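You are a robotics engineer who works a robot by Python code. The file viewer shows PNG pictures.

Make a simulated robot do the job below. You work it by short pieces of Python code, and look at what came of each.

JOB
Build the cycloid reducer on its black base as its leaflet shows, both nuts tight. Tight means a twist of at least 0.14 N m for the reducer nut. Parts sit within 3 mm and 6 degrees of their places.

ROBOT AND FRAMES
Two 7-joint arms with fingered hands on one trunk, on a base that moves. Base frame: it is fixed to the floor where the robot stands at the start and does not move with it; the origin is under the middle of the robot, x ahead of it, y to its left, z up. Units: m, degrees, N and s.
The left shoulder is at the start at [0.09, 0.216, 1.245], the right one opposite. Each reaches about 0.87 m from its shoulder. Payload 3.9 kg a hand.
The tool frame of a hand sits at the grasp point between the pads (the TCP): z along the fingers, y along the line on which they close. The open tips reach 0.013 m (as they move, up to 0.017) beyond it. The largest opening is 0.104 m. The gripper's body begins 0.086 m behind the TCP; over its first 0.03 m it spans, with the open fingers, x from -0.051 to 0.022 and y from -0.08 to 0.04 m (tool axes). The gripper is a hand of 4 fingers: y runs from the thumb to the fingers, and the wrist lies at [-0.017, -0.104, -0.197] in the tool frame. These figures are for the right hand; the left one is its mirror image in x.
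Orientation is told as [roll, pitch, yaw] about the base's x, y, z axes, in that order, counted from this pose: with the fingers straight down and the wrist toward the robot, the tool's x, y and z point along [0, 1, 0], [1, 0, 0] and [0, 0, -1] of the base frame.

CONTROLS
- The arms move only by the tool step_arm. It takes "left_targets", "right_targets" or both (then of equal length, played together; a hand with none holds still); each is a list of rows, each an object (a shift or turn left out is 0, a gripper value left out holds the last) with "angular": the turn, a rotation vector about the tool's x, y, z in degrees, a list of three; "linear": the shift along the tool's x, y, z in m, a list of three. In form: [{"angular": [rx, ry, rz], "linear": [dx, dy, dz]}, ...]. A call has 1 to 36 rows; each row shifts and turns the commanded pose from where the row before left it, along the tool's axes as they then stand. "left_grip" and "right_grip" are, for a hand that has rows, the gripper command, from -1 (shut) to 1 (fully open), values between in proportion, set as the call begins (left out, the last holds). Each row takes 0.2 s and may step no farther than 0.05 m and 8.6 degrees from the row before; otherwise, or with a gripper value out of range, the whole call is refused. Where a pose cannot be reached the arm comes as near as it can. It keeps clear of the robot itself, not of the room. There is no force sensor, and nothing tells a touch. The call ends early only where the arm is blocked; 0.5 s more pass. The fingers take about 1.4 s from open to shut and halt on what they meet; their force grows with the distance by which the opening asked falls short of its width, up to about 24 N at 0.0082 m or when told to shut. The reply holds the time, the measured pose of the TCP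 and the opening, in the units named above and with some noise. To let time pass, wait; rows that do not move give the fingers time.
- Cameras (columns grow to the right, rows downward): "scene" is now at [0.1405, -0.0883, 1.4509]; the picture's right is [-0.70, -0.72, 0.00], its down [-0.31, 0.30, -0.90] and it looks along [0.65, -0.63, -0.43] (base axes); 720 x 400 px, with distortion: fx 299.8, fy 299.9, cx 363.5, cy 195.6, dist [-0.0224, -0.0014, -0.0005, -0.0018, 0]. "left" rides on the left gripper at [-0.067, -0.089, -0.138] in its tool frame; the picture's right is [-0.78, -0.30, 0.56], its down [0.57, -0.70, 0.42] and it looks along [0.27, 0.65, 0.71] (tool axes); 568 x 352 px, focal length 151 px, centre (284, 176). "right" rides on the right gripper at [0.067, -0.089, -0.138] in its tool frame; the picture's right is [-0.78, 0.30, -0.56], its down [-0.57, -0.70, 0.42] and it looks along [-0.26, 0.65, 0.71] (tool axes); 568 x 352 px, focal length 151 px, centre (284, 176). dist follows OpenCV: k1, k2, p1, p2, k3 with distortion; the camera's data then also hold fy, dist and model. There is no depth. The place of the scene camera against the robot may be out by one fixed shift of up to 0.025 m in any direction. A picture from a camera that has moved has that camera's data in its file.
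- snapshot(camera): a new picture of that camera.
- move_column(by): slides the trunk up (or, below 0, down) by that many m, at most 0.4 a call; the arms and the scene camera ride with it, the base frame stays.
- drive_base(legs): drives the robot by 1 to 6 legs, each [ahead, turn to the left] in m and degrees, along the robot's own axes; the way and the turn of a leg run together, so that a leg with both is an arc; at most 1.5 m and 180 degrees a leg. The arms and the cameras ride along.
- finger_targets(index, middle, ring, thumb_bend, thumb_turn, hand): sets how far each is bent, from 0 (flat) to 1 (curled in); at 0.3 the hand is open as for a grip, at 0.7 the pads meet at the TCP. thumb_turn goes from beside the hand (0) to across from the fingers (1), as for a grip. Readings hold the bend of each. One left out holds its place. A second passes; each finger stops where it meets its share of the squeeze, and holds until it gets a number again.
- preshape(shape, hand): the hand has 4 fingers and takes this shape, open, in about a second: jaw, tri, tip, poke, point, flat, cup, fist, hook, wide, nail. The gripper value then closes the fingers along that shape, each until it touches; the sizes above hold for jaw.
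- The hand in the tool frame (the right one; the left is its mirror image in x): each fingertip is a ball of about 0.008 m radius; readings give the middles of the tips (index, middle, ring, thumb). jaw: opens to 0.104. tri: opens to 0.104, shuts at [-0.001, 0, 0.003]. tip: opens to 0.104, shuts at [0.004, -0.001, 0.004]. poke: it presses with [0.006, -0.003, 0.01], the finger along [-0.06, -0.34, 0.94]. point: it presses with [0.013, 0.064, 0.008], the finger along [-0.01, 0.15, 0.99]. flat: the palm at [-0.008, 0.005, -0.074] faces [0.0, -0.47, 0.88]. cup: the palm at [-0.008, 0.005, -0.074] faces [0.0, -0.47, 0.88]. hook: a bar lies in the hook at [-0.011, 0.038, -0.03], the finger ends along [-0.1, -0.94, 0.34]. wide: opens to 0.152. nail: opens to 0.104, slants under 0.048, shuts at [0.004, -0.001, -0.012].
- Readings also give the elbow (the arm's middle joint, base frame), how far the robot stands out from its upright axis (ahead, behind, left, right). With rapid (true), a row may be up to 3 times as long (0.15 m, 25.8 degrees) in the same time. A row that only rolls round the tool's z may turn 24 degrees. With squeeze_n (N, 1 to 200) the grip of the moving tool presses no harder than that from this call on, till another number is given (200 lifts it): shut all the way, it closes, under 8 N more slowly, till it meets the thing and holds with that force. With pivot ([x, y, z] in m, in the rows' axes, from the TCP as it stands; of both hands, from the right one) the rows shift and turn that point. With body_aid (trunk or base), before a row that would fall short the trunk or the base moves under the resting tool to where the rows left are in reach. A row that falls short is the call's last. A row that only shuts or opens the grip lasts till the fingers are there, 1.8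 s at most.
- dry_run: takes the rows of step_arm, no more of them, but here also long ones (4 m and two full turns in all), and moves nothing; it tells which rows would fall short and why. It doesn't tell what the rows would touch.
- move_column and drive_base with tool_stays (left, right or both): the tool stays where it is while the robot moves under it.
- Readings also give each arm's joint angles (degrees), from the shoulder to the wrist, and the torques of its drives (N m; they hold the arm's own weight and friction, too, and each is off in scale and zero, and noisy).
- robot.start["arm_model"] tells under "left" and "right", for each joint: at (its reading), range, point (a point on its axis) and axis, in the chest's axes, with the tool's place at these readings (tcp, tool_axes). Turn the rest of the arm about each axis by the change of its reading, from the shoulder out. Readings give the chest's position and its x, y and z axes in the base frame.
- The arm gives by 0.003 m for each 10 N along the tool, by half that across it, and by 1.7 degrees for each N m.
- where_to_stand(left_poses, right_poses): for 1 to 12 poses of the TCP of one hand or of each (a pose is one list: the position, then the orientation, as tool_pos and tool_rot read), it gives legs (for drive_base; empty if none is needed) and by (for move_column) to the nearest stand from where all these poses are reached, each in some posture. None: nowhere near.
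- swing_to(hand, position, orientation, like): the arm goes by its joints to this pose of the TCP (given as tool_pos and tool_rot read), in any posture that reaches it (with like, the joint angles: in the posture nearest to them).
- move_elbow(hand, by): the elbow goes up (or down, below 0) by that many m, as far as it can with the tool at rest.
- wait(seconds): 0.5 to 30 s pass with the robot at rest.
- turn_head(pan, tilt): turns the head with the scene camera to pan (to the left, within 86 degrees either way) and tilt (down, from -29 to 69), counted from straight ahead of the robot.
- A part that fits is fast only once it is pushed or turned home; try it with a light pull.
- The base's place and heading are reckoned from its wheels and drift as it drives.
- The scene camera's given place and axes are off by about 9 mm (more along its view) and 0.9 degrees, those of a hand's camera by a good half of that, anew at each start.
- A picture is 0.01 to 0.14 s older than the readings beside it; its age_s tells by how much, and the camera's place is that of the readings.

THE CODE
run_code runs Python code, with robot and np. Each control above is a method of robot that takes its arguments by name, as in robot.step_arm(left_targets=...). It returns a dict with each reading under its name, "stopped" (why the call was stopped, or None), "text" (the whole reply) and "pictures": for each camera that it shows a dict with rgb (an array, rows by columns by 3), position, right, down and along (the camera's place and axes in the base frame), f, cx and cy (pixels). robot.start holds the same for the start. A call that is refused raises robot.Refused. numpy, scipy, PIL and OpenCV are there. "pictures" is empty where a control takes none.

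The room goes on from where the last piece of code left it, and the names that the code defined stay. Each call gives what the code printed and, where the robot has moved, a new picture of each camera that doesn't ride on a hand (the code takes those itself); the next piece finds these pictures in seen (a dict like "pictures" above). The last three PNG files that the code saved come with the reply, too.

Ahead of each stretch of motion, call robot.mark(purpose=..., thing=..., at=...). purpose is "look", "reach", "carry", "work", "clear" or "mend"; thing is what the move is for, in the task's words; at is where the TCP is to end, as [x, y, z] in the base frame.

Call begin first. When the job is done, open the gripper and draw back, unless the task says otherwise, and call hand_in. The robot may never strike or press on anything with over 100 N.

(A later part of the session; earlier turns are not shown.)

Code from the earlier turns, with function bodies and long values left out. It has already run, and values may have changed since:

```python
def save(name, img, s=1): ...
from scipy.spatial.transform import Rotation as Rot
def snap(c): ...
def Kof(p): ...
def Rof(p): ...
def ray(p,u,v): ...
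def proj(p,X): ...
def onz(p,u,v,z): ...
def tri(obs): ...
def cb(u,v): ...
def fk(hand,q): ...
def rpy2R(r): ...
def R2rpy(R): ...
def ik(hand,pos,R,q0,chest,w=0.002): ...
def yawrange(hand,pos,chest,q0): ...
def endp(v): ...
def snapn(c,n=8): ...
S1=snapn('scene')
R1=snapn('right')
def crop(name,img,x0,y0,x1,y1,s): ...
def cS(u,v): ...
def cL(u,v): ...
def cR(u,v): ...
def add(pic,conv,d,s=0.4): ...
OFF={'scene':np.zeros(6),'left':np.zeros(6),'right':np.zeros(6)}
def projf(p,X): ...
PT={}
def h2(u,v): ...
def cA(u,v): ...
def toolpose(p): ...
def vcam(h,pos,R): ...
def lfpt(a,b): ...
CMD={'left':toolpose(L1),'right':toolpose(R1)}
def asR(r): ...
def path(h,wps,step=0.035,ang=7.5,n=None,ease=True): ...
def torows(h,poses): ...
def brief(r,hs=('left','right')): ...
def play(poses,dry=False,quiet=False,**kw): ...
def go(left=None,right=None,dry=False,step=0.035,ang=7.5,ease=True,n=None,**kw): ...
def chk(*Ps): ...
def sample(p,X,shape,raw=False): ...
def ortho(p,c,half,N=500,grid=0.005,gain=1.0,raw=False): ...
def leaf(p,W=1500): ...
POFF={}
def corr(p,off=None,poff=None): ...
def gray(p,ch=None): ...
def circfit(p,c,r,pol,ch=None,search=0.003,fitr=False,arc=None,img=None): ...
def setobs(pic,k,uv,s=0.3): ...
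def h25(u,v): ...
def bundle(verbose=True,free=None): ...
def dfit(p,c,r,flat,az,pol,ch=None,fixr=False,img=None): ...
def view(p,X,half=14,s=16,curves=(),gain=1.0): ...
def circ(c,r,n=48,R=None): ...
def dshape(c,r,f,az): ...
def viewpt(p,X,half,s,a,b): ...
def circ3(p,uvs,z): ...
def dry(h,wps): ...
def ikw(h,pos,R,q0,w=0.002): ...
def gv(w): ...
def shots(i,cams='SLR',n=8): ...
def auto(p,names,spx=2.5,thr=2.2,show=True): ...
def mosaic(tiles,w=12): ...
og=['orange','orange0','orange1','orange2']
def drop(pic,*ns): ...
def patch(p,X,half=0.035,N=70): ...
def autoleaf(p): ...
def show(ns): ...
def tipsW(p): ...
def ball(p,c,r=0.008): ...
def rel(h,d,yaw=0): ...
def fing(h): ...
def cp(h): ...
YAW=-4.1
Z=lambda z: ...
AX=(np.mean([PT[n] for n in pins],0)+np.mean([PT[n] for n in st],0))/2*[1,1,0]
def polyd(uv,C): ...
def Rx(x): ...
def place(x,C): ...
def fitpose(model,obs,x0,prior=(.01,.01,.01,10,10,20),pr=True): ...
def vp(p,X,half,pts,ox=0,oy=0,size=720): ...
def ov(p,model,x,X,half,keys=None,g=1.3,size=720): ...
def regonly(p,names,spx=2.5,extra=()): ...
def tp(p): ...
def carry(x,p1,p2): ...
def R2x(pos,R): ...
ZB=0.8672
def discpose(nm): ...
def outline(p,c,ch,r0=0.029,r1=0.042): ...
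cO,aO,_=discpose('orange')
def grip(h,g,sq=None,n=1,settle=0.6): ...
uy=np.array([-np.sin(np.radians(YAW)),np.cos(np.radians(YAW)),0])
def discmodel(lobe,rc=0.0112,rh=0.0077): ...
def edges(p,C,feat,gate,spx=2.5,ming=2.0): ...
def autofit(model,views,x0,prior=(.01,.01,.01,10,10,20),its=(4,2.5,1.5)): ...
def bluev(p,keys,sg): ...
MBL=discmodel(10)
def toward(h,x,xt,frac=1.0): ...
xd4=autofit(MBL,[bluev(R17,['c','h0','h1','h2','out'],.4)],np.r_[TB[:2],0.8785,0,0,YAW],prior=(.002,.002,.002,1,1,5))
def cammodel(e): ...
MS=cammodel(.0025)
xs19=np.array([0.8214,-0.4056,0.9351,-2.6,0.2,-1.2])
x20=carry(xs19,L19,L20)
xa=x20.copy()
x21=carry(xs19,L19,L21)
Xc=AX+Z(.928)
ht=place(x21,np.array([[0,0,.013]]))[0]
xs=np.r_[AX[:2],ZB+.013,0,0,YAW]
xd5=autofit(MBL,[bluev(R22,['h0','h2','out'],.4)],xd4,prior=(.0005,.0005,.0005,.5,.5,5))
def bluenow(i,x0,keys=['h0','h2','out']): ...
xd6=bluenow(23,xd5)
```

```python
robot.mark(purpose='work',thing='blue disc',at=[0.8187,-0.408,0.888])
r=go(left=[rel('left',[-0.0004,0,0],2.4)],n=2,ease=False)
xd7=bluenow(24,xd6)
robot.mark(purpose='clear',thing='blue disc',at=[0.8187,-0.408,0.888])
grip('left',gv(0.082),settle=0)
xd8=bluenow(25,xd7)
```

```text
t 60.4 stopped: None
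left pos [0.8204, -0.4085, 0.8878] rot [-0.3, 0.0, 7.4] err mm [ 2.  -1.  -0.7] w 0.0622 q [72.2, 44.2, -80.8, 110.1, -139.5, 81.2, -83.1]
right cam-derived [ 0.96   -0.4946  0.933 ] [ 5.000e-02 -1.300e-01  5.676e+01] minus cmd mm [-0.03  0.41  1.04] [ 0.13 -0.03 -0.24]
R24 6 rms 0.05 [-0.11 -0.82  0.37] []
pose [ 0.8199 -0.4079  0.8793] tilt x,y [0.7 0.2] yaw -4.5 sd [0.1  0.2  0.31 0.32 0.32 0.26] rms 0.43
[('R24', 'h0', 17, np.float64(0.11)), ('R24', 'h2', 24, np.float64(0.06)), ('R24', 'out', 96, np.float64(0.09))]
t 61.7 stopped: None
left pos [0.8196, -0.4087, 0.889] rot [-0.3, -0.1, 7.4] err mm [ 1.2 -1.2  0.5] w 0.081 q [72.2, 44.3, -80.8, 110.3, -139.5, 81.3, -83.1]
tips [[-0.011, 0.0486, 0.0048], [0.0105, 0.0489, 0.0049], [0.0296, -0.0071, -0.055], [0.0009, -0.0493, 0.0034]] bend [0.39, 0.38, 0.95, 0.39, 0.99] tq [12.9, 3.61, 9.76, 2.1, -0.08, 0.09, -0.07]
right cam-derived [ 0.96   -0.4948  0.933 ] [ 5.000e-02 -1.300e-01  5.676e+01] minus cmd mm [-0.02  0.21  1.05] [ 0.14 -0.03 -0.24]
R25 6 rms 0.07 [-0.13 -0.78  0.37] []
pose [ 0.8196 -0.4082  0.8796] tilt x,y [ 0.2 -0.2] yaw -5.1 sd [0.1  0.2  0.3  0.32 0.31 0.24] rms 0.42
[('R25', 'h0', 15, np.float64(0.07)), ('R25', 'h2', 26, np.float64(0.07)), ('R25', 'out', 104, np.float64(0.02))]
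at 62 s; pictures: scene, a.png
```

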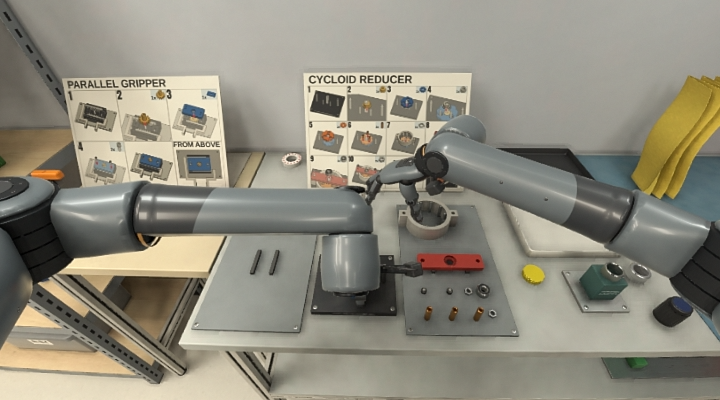

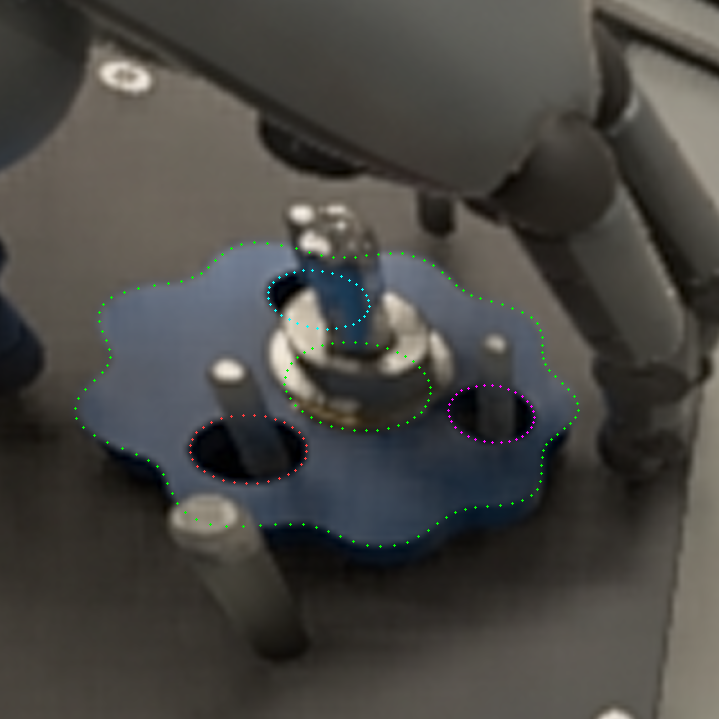

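```python
robot.mark(purpose='reach',thing='orange disc',at=[1.0086,-0.2296,0.885])
p0=CMD['left'][0]
r=go(left=[(p0+Z(.04),7),(p0+[.01,.008,.072],7),([0.93,-0.30,0.96],4),([1.003,-0.235,0.93],1),([1.009,-0.2288,0.905],1)],step=0.03); fing('left')
shots(26,'LR',6)
regonly(L26,og); print(tp(L26)[0])
regonly(R26,['bsBL','bsBR','barL','pinB','pinR'])
xd9=autofit(MBL,[bluev(R26,['h0','h2','out'],.4)],xd8,prior=(.0005,.0005,.0005,.5,.5,5))
TW=tipsW(L26)
save('a.png',view(L26,cO,70,6,[np.vstack([ball(L26,t+Z(-.004)) for t in TW[[0,1,3]]]),np.vstack([circ([t[0],t[1],.875],.008) for t in TW[[0,1,3]]])],1.3))
```

```text
t 65.0 stopped: None
left pos [1.0107, -0.2318, 0.9032] rot [0.1, 0.1, 0.9] err mm [ 1.7 -3.  -1.8] w 0.081 q [68.5, 59.5, -76.3, 78.8, -118.7, 48.5, -131.0]
tips [[-0.011, 0.0486, 0.0048], [0.0105, 0.0489, 0.0049], [0.03, -0.0071, -0.0543], [0.0009, -0.0493, 0.0034]] bend [0.39, 0.38, 0.95, 0.39, 0.99] tq [14.24, 6.96, 10.18, 0.25, 0.14, -0.73, -0.04]
left cam-derived [ 1.0088 -0.2311  0.9038] [0.05 0.08 0.74] minus cmd mm [-0.18 -2.33 -1.16] [ 0.05  0.08 -0.26]
right cam-derived [ 0.9599 -0.4947  0.9331] [ 4.000e-02 -1.300e-01  5.676e+01] minus cmd mm [-0.1   0.27  1.05] [ 0.13 -0.04 -0.24]
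L26 3 rms 0.14 [0.16 0.83 0.16] []
[ 1.00897835 -0.23021498  0.90403363]
R26 5 rms 0.16 [-0.12 -0.67  0.31] []
pose [ 0.8193 -0.4082  0.8796] tilt x,y [ 0.1 -0.4] yaw -4.9 sd [0.09 0.19 0.29 0.31 0.3  0.23] rms 0.33
[('R26', 'h0', 25, np.float64(-0.05)), ('R26', 'h2', 28, np.float64(0.0)), ('R26', 'out', 109, np.float64(-0.0))]
at 65 s; pictures: scene, a.png
```

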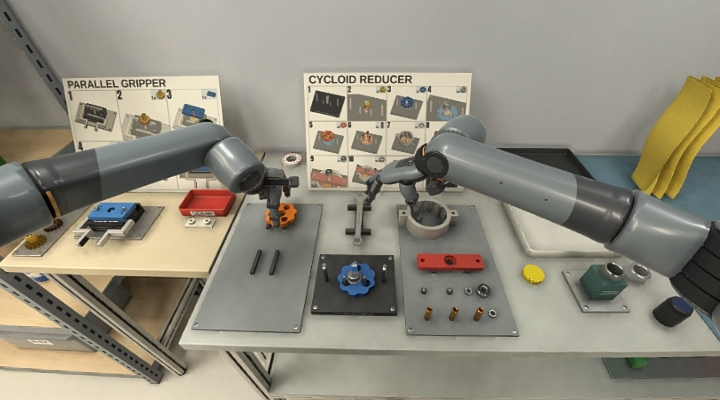

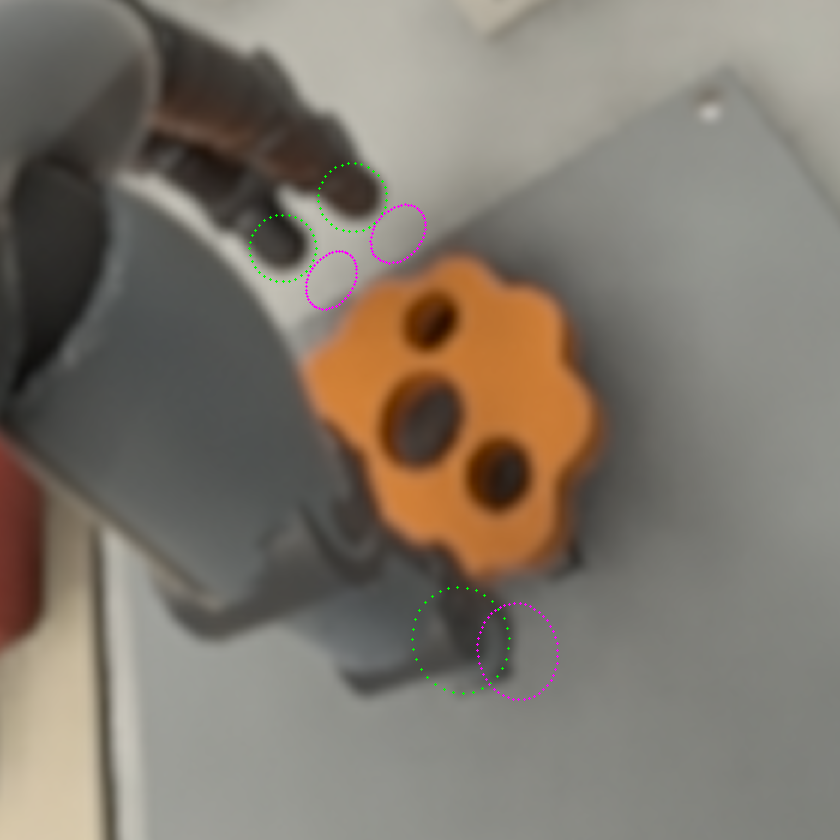

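```python
r=go(left=[([1.009,-0.2283,0.8858],1.1)],step=0.01,quiet=True)
grip('left',-1,7)
shots(27,'L',4)
robot.mark(purpose='carry',thing='orange disc',at=[0.8197,-0.403,0.90])
TO=AX+0.0025*uy
p0=CMD['left'][0]
r=go(left=[(p0+Z(.03),1.1),([0.95,-0.275,0.96],8),([0.84,-0.385,0.966],23),([TO[0],TO[1]+.001,0.951],26.4)],step=0.028); fing('left')
shots(28,'LR',6)
T=regonly(L28,['bsBR','bsFL','bsFR','mLFR','barL','barR','mRFL'])+regonly(R28,['bsBL','bsBR','barL','pinR','studR']); save('c.png',mosaic(T))
def orv(p,keys,sg):
    f=p['f32']; return (p,keys,f[...,0]-0.7*f[...,2],(f[...,0]-f[...,2])>45,sg)
MOR=discmodel(30)
a,A=tp(L28); x0=np.r_[a[0],a[1],a[2]-0.0068,0,0,-4]
xo=autofit(MOR,[orv(R28,['c','h0','h1','h2','out'],.4),orv(L28,['c','h0','h2','out'],.6)],x0)
print('off mm',((xo[:3]-TO)*1000).round(1))
save('a.png',np.hstack([ov(R28,MOR,xo,xo[:3],75,g=1.3),ov(L28,MOR,xo,xo[:3],36,g=1.5)]))
```

```text
t 67.7 stopped: None
left pos [1.0092, -0.2302, 0.884] rot [0.1, 0.1, 0.9] err mm [ 0.2 -1.9 -1.8] w 0.0623 q [67.2, 58.3, -76.9, 77.6, -120.2, 46.9, -130.1]
tips [[-0.0094, 0.0387, 0.0036], [0.0108, 0.0407, 0.0038], [0.0298, -0.007, -0.0635], [0.0002, -0.0403, 0.0021]] bend [0.46, 0.45, 1.0, 0.46, 1.0] tq [14.77, 6.83, 9.95, 0.53, 0.17, -0.75, -0.19]
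left cam-derived [ 1.0085 -0.2292  0.8844] [0.22 0.14 0.81] minus cmd mm [-0.49 -0.93 -1.35] [ 0.22  0.14 -0.29]
t 70.8 stopped: None
left pos [0.8204, -0.4017, 0.9525] rot [-0.2, 0.2, 26.3] err mm [0.7 0.2 1.5] w 0.0622 q [78.2, 42.0, -76.2, 108.4, -129.5, 97.2, -70.8]
tips [[-0.0094, 0.0387, 0.0036], [0.0108, 0.0407, 0.0038], [0.03, -0.0056, -0.0638], [0.0002, -0.0403, 0.0021]] bend [0.46, 0.45, 1.0, 0.46, 1.0] tq [12.48, 4.46, 10.38, 1.77, -0.04, 0.23, -0.13]
left cam-derived [ 0.8188 -0.4023  0.9529] [-2.000e-02  2.600e-01  2.616e+01] minus cmd mm [-0.91 -0.46  1.87] [-0.13  0.23 -0.24]
right cam-derived [ 0.96   -0.4947  0.933 ] [ 5.000e-02 -1.300e-01  5.676e+01] minus cmd mm [-0.02  0.31  1.05] [ 0.14 -0.03 -0.24]
L28 6 rms 0.19 [ 0.   -0.73 -0.06] []
R28 4 rms 0.12 [-0.18 -0.75  0.24] []
pose [ 0.8212 -0.4017  0.9453] tilt x,y [-0.4 -0.2] yaw -3.5 sd [0.05 0.14 0.13 0.14 0.16 0.13] rms 0.64
[('R28', 'c', 40, np.float64(0.2)), ('R28', 'h0', 32, np.float64(0.11)), ('R28', 'h1', 32, np.float64(0.05)), ('R28', 'h2', 32, np.float64(0.32)), ('R28', 'out', 108, np.float64(0.24)), ('L28', 'c', 34, np.float64(-0.44)), ('L28', 'h0', 32, np.float64(-0.29)), ('L28', 'h2', 32, np.float64(-0.35)), ('L28', 'out', 55, np.float64(-0.03))]
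off mm [  1.5   1.2 945.3]
at 71 s; pictures: scene, c.png, a.png
```

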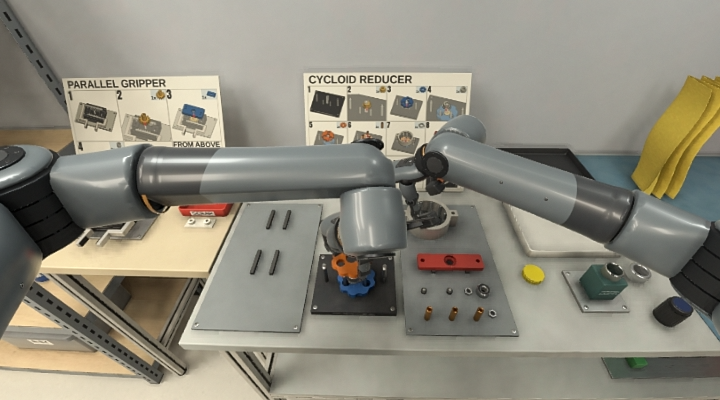

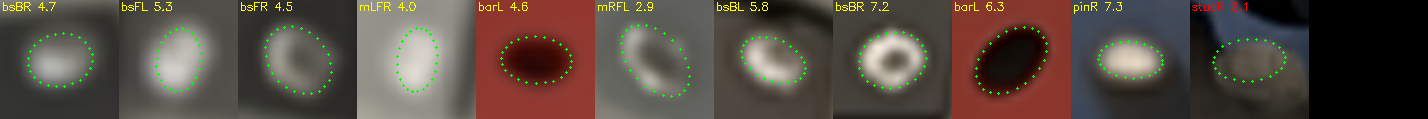

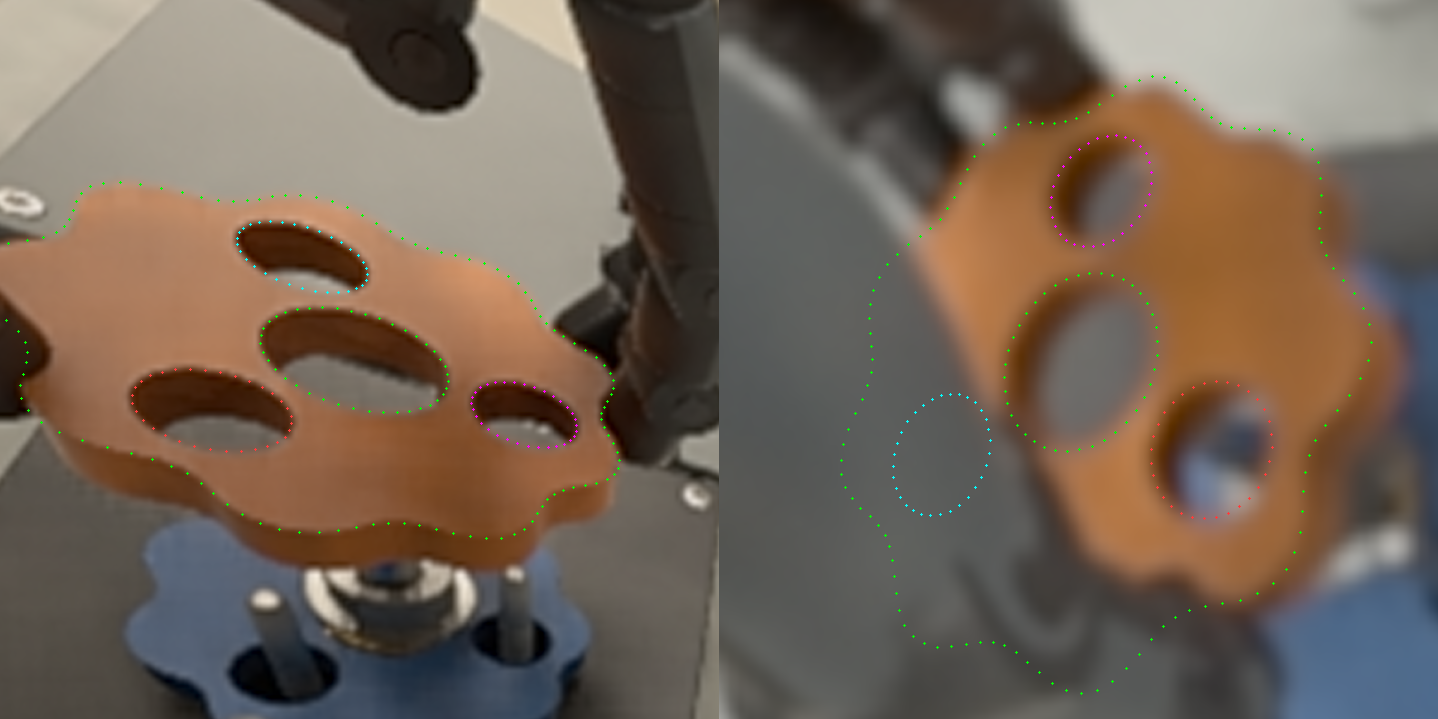

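```python
r=go(left=[toward('left',xo,np.r_[TO[:2],0.935,0,0,YAW]),toward('left',xo,np.r_[TO[:2],0.9085,0,0,YAW])],step=0.011); fing('left')
shots(29,'LR',6)
T=regonly(L29,['bsBR','bsFL','bsFR','mLFR','barL','barR','mRFL'])+regonly(R29,['bsBL','bsBR','barL'])
xo2=autofit(MOR,[orv(R29,['c','h0','h2','out'],.4),orv(L29,['c','h0','h2','out'],.6)],carry(xo,L28,L29)); print('carried',carry(xo,L28,L29).round(4))
print('off mm',((xo2[:3]-TO)*1000).round(1))
save('a.png',np.hstack([ov(R29,MOR,xo2,xo2[:3],65,g=1.3),ov(L29,MOR,xo2,xo2[:3],36,g=1.5)]))
```

```text
t 72.2 stopped: None
left pos [0.8186, -0.4054, 0.9127] rot [0.4, 0.0, 25.6] err mm [ 0.3 -2.3 -1.6] w 0.0622 q [76.0, 39.5, -79.6, 106.3, -133.2, 94.7, -69.4]
tips [[-0.0094, 0.0387, 0.0036], [0.0108, 0.0407, 0.0038], [0.0299, -0.0037, -0.0654], [-0.0009, -0.0404, 0.0029]] bend [0.46, 0.45, 1.0, 0.46, 0.99] tq [12.77, 3.98, 9.29, 1.49, -0.19, 0.14, -0.19]
left cam-derived [ 0.8169 -0.4042  0.9148] [ 0.45  0.11 25.68] minus cmd mm [-1.41 -1.08  0.51] [-0.01  0.09 -0.08]
right cam-derived [ 0.9601 -0.4948  0.9329] [ 5.000e-02 -1.300e-01  5.676e+01] minus cmd mm [0.08 0.21 0.94] [ 0.14 -0.03 -0.24]
L29 6 rms 0.23 [ 0.27 -1.18 -0.1 ] []
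R29 3 rms 0.45 [-0.26 -0.71  0.39] []
pose [ 0.8197 -0.4047  0.9073] tilt x,y [-0.1 -0.3] yaw -3.1 sd [0.05 0.14 0.17 0.25 0.24 0.19] rms 0.61
[('R29', 'c', 34, np.float64(-0.09)), ('R29', 'h0', 32, np.float64(0.1)), ('R29', 'h2', 32, np.float64(0.11)), ('R29', 'out', 106, np.float64(0.11)), ('L29', 'c', 26, np.float64(-0.58)), ('L29', 'h0', 32, np.float64(-0.45)), ('L29', 'h2', 32, np.float64(-0.47)), ('L29', 'out', 61, np.float64(-0.18))]
carried [ 0.8196 -0.4039  0.9071  0.1184 -0.1584 -3.9544]
off mm [-1.000e-01 -1.800e+00  9.073e+02]
at 72 s; pictures: scene, a.png
```

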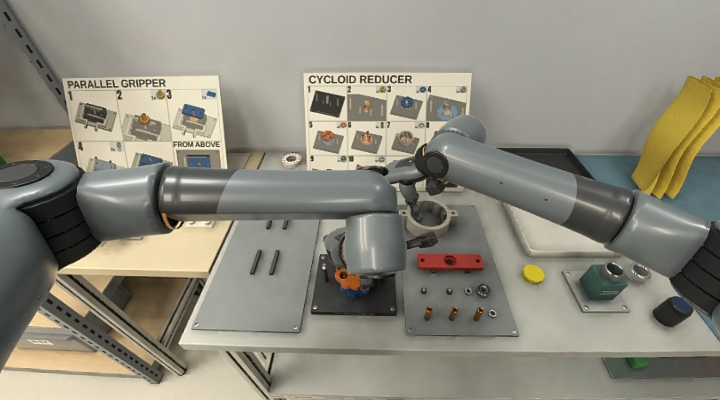

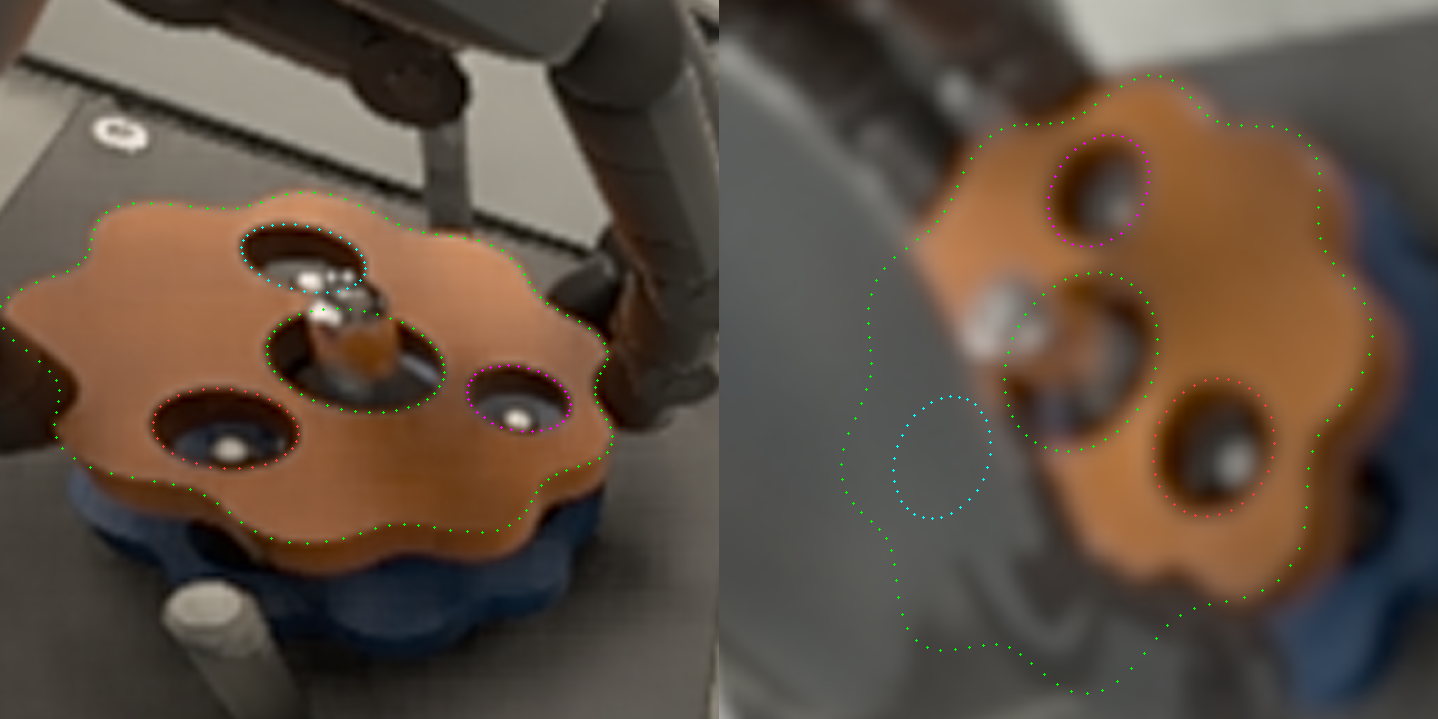

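```python
def samepose(p,ref):
    POFF[p['name']]=np.zeros(6); q=corr(ref); c=corr(p); o=OFF[p['cam']]
    rv=Rot.from_matrix(Rof(q)@Rof(p).T).as_rotvec()-o[3:]; POFF[p['name']]=np.r_[q['position']-c['position'],rv]
samepose(R29,R25)
xo2=autofit(MOR,[orv(R29,['c','h0','h2','out'],.4),orv(L29,['c','h0','h2','out'],.6)],carry(xo,L28,L29)); d=(TO-xo2[:3]); print(d)
dy=(d[1]+0.001)/2
r=go(left=[rel('left',[d[0],dy,-0.002],-0.3),rel('left',[d[0],dy,-0.012],-0.3)],n=5,ease=False); fing('left')
shots(30,'LR',6)
T=regonly(L30,['bsBR','bsFL','bsFR','mLFR','barL','barR','mRFL']);samepose(R30,R25)
xo3=autofit(MOR,[orv(R30,['h0','h2','out'],.4),orv(L30,['h0','h2','out'],.6)],carry(xo,L28,L30)); print('carried',carry(xo,L28,L30).round(4))
print('off mm',((xo3[:3]-TO)*1000).round(1))
save('a.png',np.hstack([ov(R30,MOR,xo3,xo3[:3],65,g=1.3),ov(L30,MOR,xo3,xo3[:3],36,g=1.5)]))
```

```text
pose [ 0.8199 -0.4045  0.9071] tilt x,y [ 0.1 -0.3] yaw -3.3 sd [0.05 0.14 0.17 0.25 0.24 0.19] rms 0.6
[('R29', 'c', 34, np.float64(-0.08)), ('R29', 'h0', 32, np.float64(0.11)), ('R29', 'h2', 32, np.float64(0.12)), ('R29', 'out', 107, np.float64(0.11)), ('L29', 'c', 26, np.float64(-0.55)), ('L29', 'h0', 32, np.float64(-0.45)), ('L29', 'h2', 32, np.float64(-0.45)), ('L29', 'out', 61, np.float64(-0.2))]
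[-1.13889813e-04  1.61409207e-03 -9.07111508e-01]
t 73.7 stopped: None
left pos [0.819, -0.4033, 0.9017] rot [0.4, 0.1, 25.2] err mm [ 0.8 -1.5 -0.6] w 0.0609 q [75.2, 39.4, -80.6, 106.1, -134.4, 93.5, -69.1]
tips [[-0.0094, 0.0387, 0.0036], [0.0108, 0.0407, 0.0038], [0.0299, -0.0037, -0.0654], [-0.0007, -0.0404, 0.0023]] bend [0.46, 0.45, 1.0, 0.48, 0.99] tq [12.47, 3.63, 8.73, 2.36, 0.06, 0.47, -0.11]
left cam-derived [ 0.8172 -0.4034  0.9035] [ 0.37  0.11 25.24] minus cmd mm [-1.04 -1.66  1.21] [-0.08  0.05 -0.22]
right cam-derived [ 0.9601 -0.4949  0.9329] [ 0.06 -0.13 56.76] minus cmd mm [0.15 0.12 0.93] [ 0.15 -0.02 -0.24]
L30 6 rms 0.26 [-0.68 -0.48 -0.44] []
pose [ 0.8191 -0.4031  0.8965] tilt x,y [-1.  -0.3] yaw -3.9 sd [0.06 0.14 0.18 0.27 0.26 0.2 ] rms 0.46
[('R30', 'h0', 32, np.float64(-0.09)), ('R30', 'h2', 32, np.float64(-0.03)), ('R30', 'out', 103, np.float64(0.09)), ('L30', 'h0', 32, np.float64(-0.26)), ('L30', 'h2', 32, np.float64(-0.4)), ('L30', 'out', 66, np.float64(-0.15))]
carried [ 0.8188 -0.4025  0.8955  0.0685 -0.1505 -4.4229]
off mm [-6.000e-01 -3.000e-01  8.965e+02]
at 74 s; pictures: scene, a.png
```

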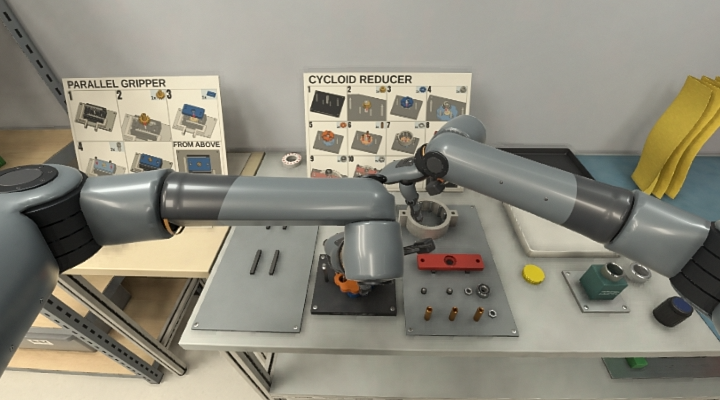

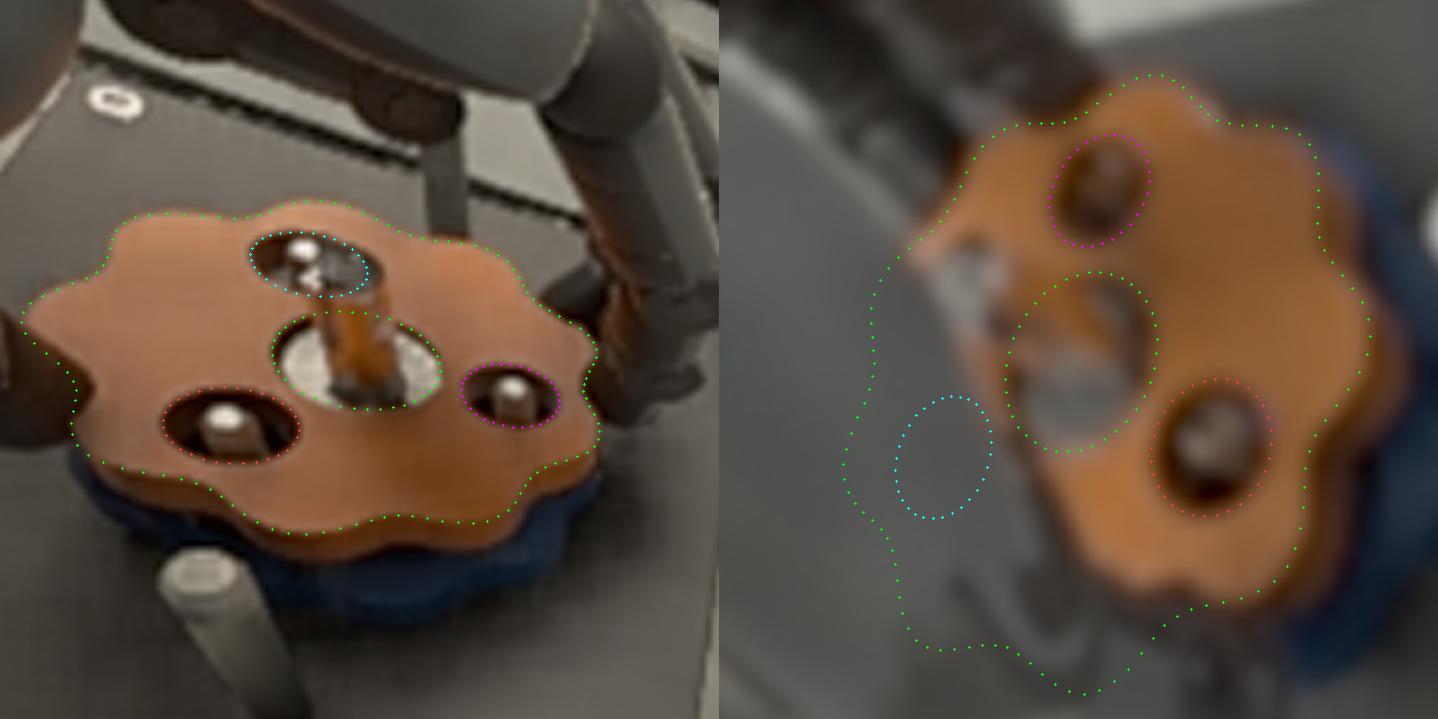

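```python
r=go(left=[rel('left',[0.0004,0,-0.0028],0.1)],n=2,ease=False); fing('left')
robot.mark(purpose='clear',thing='orange disc',at=[0.819,-0.403,0.96])
grip('left',gv(0.082),settle=0)
shots(31,'R',6);samepose(R31,R25)
xo4=autofit(MOR,[orv(R31,['h0','h2','out'],.4)],np.r_[TO[:2],0.8927,0,0,YAW],prior=(.0005,.0005,.001,.5,.5,5))
xd10=autofit(MBL,[bluev(R31,['out'],.4)],xd9,prior=(.0003,.0003,.0002,.2,.2,3),its=(2,1.5))
save('a.png',np.hstack([ov(R31,MOR,xo4,xo4[:3],65,g=1.3),ov(R31,MBL,xd10,xo4[:3],65,['out'],g=1.8)]))
```

```text
t 74.6 stopped: None
left pos [0.8183, -0.4026, 0.9007] rot [0.4, 0.2, 25.2] err mm [-0.3 -0.8  1.2] w 0.0615 q [75.1, 39.2, -80.7, 105.7, -134.5, 93.3, -69.2]
tips [[-0.0094, 0.0387, 0.0036], [0.0108, 0.0407, 0.0038], [0.0299, -0.0037, -0.0654], [0.0004, -0.04, 0.003]] bend [0.46, 0.45, 1.0, 0.47, 1.0] tq [12.74, 3.34, 9.23, 1.65, -0.07, 0.48, -0.14]
t 75.9 stopped: None
left pos [0.8184, -0.4025, 0.9005] rot [0.4, 0.2, 25.2] err mm [-0.2 -0.7  1. ] w 0.0805 q [75.1, 39.2, -80.8, 105.7, -134.5, 93.2, -69.2]
tips [[-0.0111, 0.0491, 0.004], [0.0103, 0.0493, 0.0036], [0.0299, -0.0073, -0.0564], [0.0, -0.0502, 0.003]] bend [0.38, 0.39, 0.96, 0.4, 0.99] tq [12.64, 4.15, 10.32, 2.22, -0.04, 0.29, -0.12]
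right cam-derived [ 0.96   -0.4948  0.9331] [ 5.000e-02 -1.400e-01  5.676e+01] minus cmd mm [-0.02  0.22  1.05] [ 0.14 -0.03 -0.24]
pose [ 0.8199 -0.4024  0.8925] tilt x,y [ 0.2 -0.4] yaw -5.2 sd [0.09 0.22 0.31 0.28 0.28 0.22] rms 0.4
[('R31', 'h0', 32, np.float64(0.03)), ('R31', 'h2', 32, np.float64(0.04)), ('R31', 'out', 115, np.float64(0.07))]
pose [ 0.8198 -0.4082  0.8796] tilt x,y [ 0.1 -0.4] yaw -4.7 sd [0.24 0.27 0.2  0.2  0.2  1.09] rms 0.45
[('R31', 'out', 10, np.float64(-0.16))]
at 76 s; pictures: scene, a.png
```

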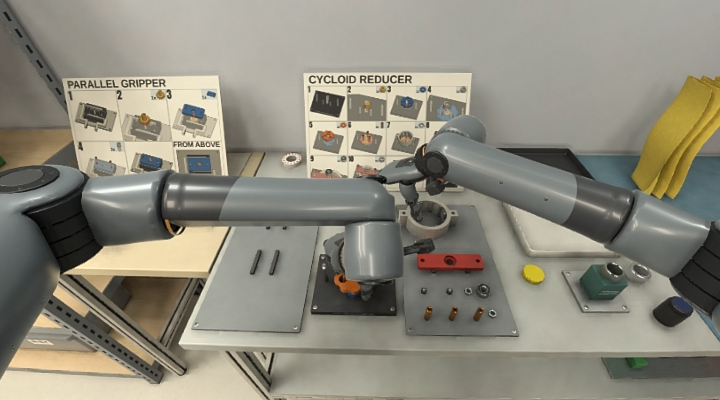

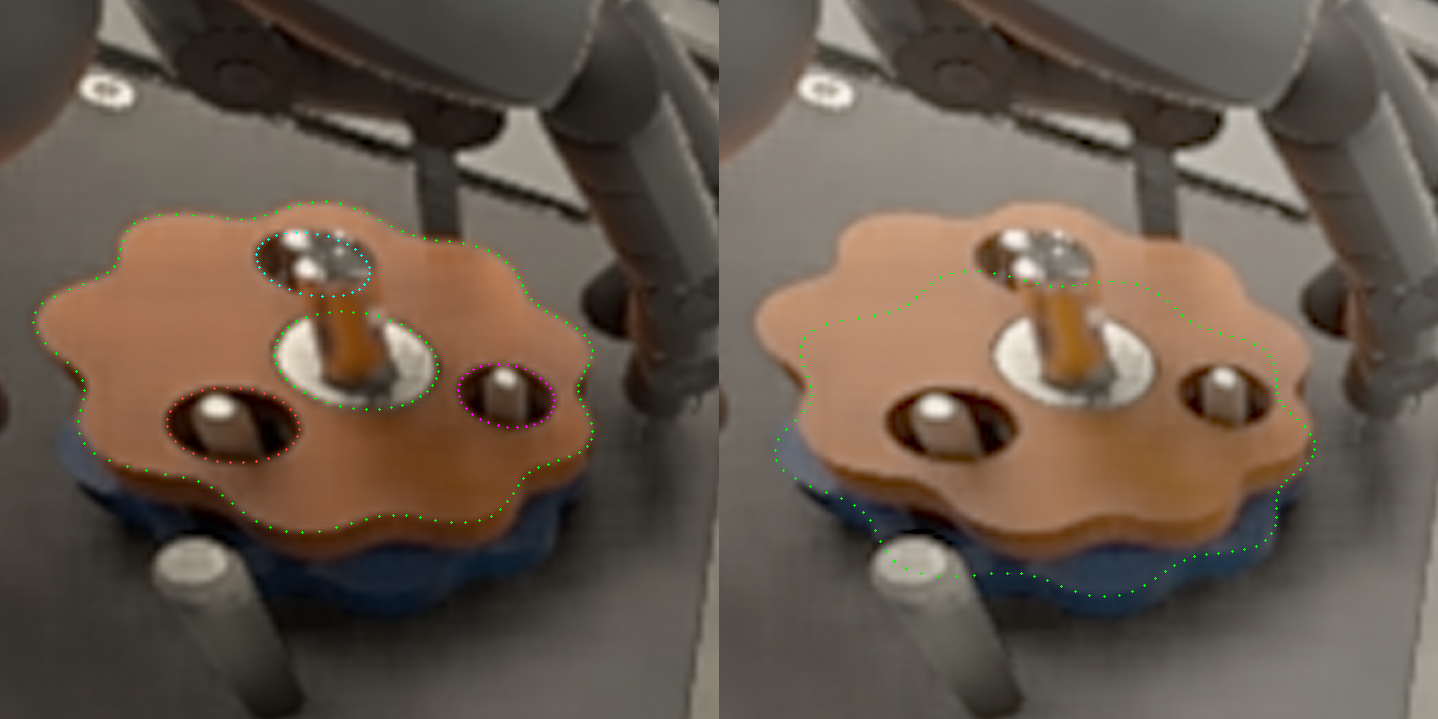

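```python
shots(32,'S'); regonly(S32,['bsFL','bsFR','bsBL','barL','barR'],1.2)
for P in (L7,L14,L19,L28,L30): P['n']=P['name']
ims=[]
for n in ('bush1','bush2','bush3','bear','nut1','nut2','peg1'):
    X=PT[n]-Z(.012 if 'bush' in n else 0); row=[]
    for P in (L7,L28,R1,S1):
        q=corr(P); dep=np.dot(X-q['position'],q['along']); hf=max(0.03*q['f']/max(dep,.03),6)*(1.3 if P is L28 else 1)
        row.append(view(P,X,hf,100/hf,[PT[n][None]],1.2)[:199,:199])
    ims.append(np.vstack(row))
save('a.png',np.hstack(ims)); show(['bush1','bush2','bush3','bear','nut1','nut2','peg1','peg2','ringL','ringR','barL','barR'])
```

```text
S32 5 rms 0.14 [-0.04  0.01  0.02] []
bush1 [ 0.7404 -0.5351  0.8955]; bush2 [ 0.7373 -0.5799  0.8955]; bush3 [ 0.7345 -0.6247  0.8955]; bear [ 0.785  -0.653   0.8746]; nut1 [ 0.787  -0.6253  0.8663]; nut2 [ 0.7397 -0.6563  0.8664]; peg1 [ 0.7931 -0.5386  0.8692]; peg2 [ 0.7893 -0.5884  0.8694]; ringL [ 0.96   -0.5483  0.896 ]; ringR [ 0.9516 -0.6619  0.896 ]; barL [ 0.8546 -0.5466  0.8779]; barR [ 0.8464 -0.6599  0.8779]
at 76 s; pictures: a.png
```

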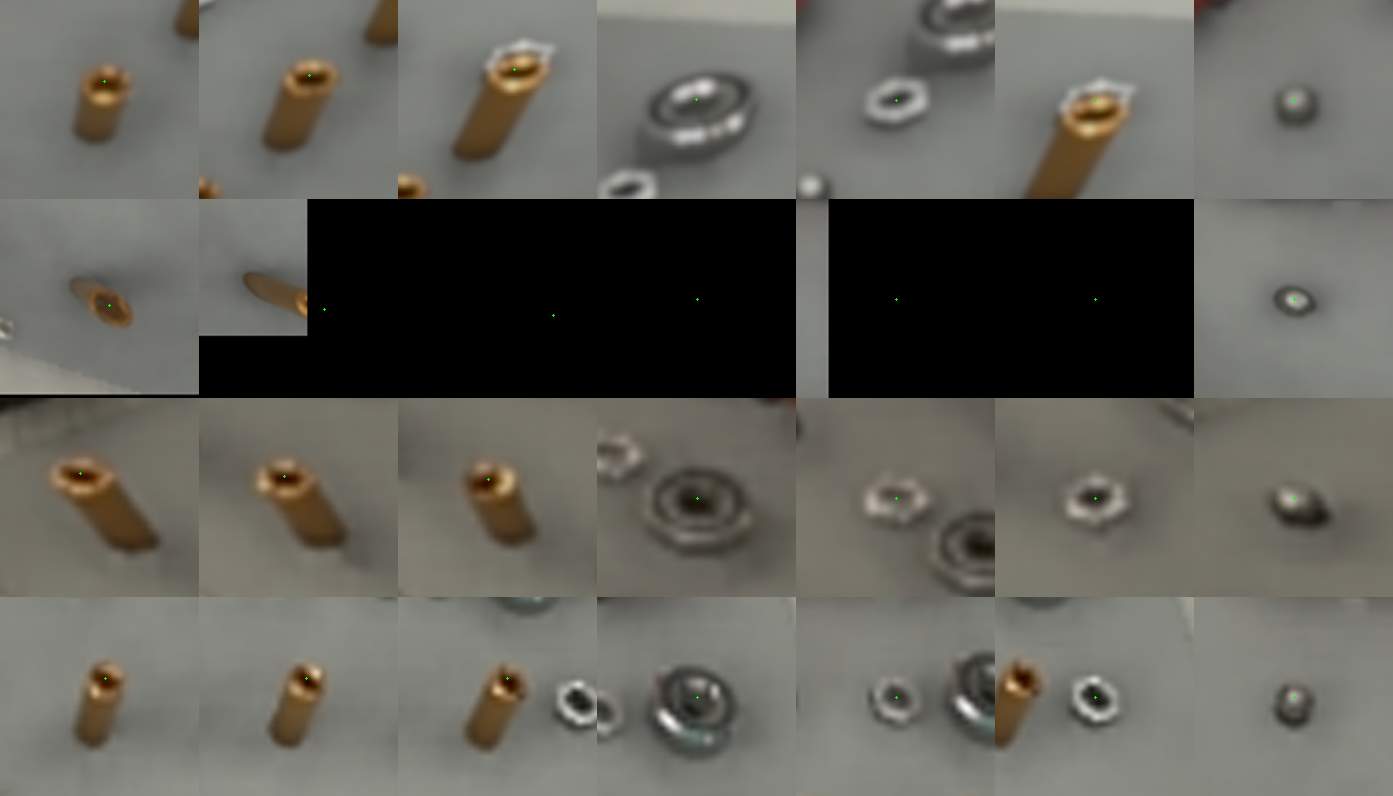

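```python
def tcpfor(X,yaw,off):
    R=asR(yaw); return np.array(X)-R@np.array(off)
p0=CMD['left'][0]
wl=[(p0+Z(.04),25),(p0+[.005,.012,.066],20),([0.865,-0.31,0.96],-10),([0.904,-0.265,0.91],-30)]
PINCH=[0.004,-0.001,0]
b1=tcpfor([PT['bush1'][0],PT['bush1'][1],0.928],26,PINCH)
wr=[([0.94,-0.52,0.96],55),([0.80,-0.55,0.96],35),(b1,26)]
pl=path('left',wl,0.03); pr=path('right',wr,0.035); print(len(pl),len(pr))
k=5; pr=[CMD['right']]*k+pr; N=max(len(pl),len(pr)); pl+=[pl[-1]]*(N-len(pl)); pr+=[pr[-1]]*(N-len(pr))
play({'left':pl,'right':pr},dry=True)
dry('right',[(b1+Z(.03),26),(b1-Z(.032),26),(b1+Z(.04),26),([0.81,-0.385,0.97],26),([0.81,-0.385,0.91],26),([0.81,-0.385,0.97],26),([0.735,-0.58,0.95],30),([0.735,-0.58,0.896],30),([0.735,-0.58,0.97],30),([0.842,-0.407,0.97],70),([0.842,-0.407,0.91],70),([0.842,-0.407,0.97],70),([0.733,-0.625,0.95],0),([0.733,-0.625,0.896],0),([0.807,-0.424,0.97],-10),([0.807,-0.424,0.91],-10)])
```

```text
11 9
14 rows; every row is in reach
left fingertips at the last pose, as now bent (base frame): [[0.942, -0.3, 0.906], [0.953, -0.281, 0.906], [0.914, -0.237, 0.966], [0.862, -0.241, 0.907]]
right fingertips at the last pose, as now bent (base frame): [[0.792, -0.501, 0.928], [0.803, -0.521, 0.927], [0.813, -0.543, 0.931], [0.69, -0.564, 0.93]]
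right hand would fall short: row 4, 5, 6, 7, 9, 10, 11, 12, 15, 16 (row 4: the arm would meet the other arm; short by 0.094 m and 0.0 degrees; the last pose is in reach with the trunk moved by 0.15 m; with body_aid the robot looks for a place from which the rows are in reach)
right fingertips at the last pose, as now bent (base frame): [[0.868, -0.422, 0.91], [0.865, -0.445, 0.909], [0.861, -0.469, 0.913], [0.749, -0.413, 0.912]]
at 76 s; pictures: scene
```

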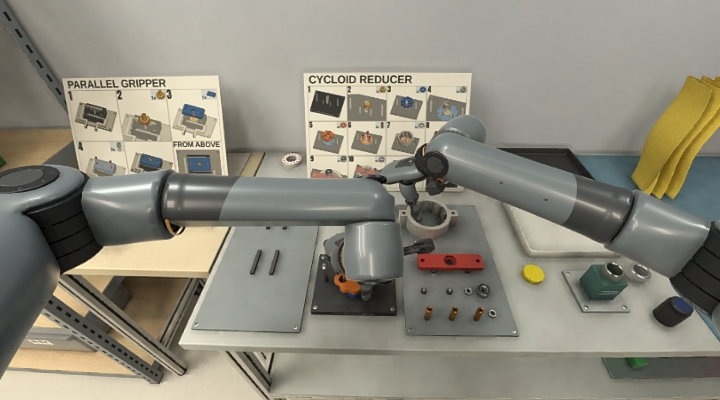

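```python
robot.mark(purpose='reach',thing='first sleeve',at=[float(b1[0]),float(b1[1]),0.8965])
r=robot.preshape(shape='tip',hand='right'); print(r['right_fingertips'],r['right_bend'])
r=play({'left':pl,'right':pr},right_grip=gv(0.034)); fing('right')
shots(33,'SLR',6)
save('l.png',L33['rgb'],2.5);save('r.png',R33['rgb'],2.5)
```

```text
[[0.0121, 0.058, 0.0022], [-0.0116, -0.0027, -0.0443], [-0.0304, -0.0081, -0.0486], [-0.0001, -0.0601, 0.0006]] [0.32, 0.92, 0.92, 0.3, 0.98]
t 80.2 stopped: None
left pos [0.9061, -0.2659, 0.9107] rot [-0.2, 0.1, -30.2] err mm [ 2.1 -0.9  0.7] w 0.0805 q [67.1, 73.2, -81.3, 99.2, -103.1, 34.5, -160.6]
right pos [0.7441, -0.539, 0.9307] rot [0.0, -0.1, 25.8] err mm [ 1.  -0.7  2.7] w 0.0315 q [0.0, 41.0, -31.9, 143.9, 20.3, -80.9, 26.9]
tips [[0.0086, 0.0238, 0.004], [-0.0104, -0.0031, -0.0461], [-0.0301, -0.0072, -0.0545], [0.0, -0.0259, 0.0025]] bend [0.57, 0.93, 0.95, 0.58, 1.0] tq [7.05, 2.06, 5.57, 6.87, -1.12, 0.56, -0.13]
left cam-derived [ 0.9039 -0.2651  0.9115] [ -0.11   0.13 -30.29] minus cmd mm [-0.1  -0.11  1.48] [-0.03  0.16 -0.29]
right cam-derived [ 0.7436 -0.5377  0.9289] [ 0.18 -0.13 25.79] minus cmd mm [0.53 0.55 0.89] [ 0.22 -0.04 -0.21]
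at 80 s; pictures: scene, l.png, r.png
```

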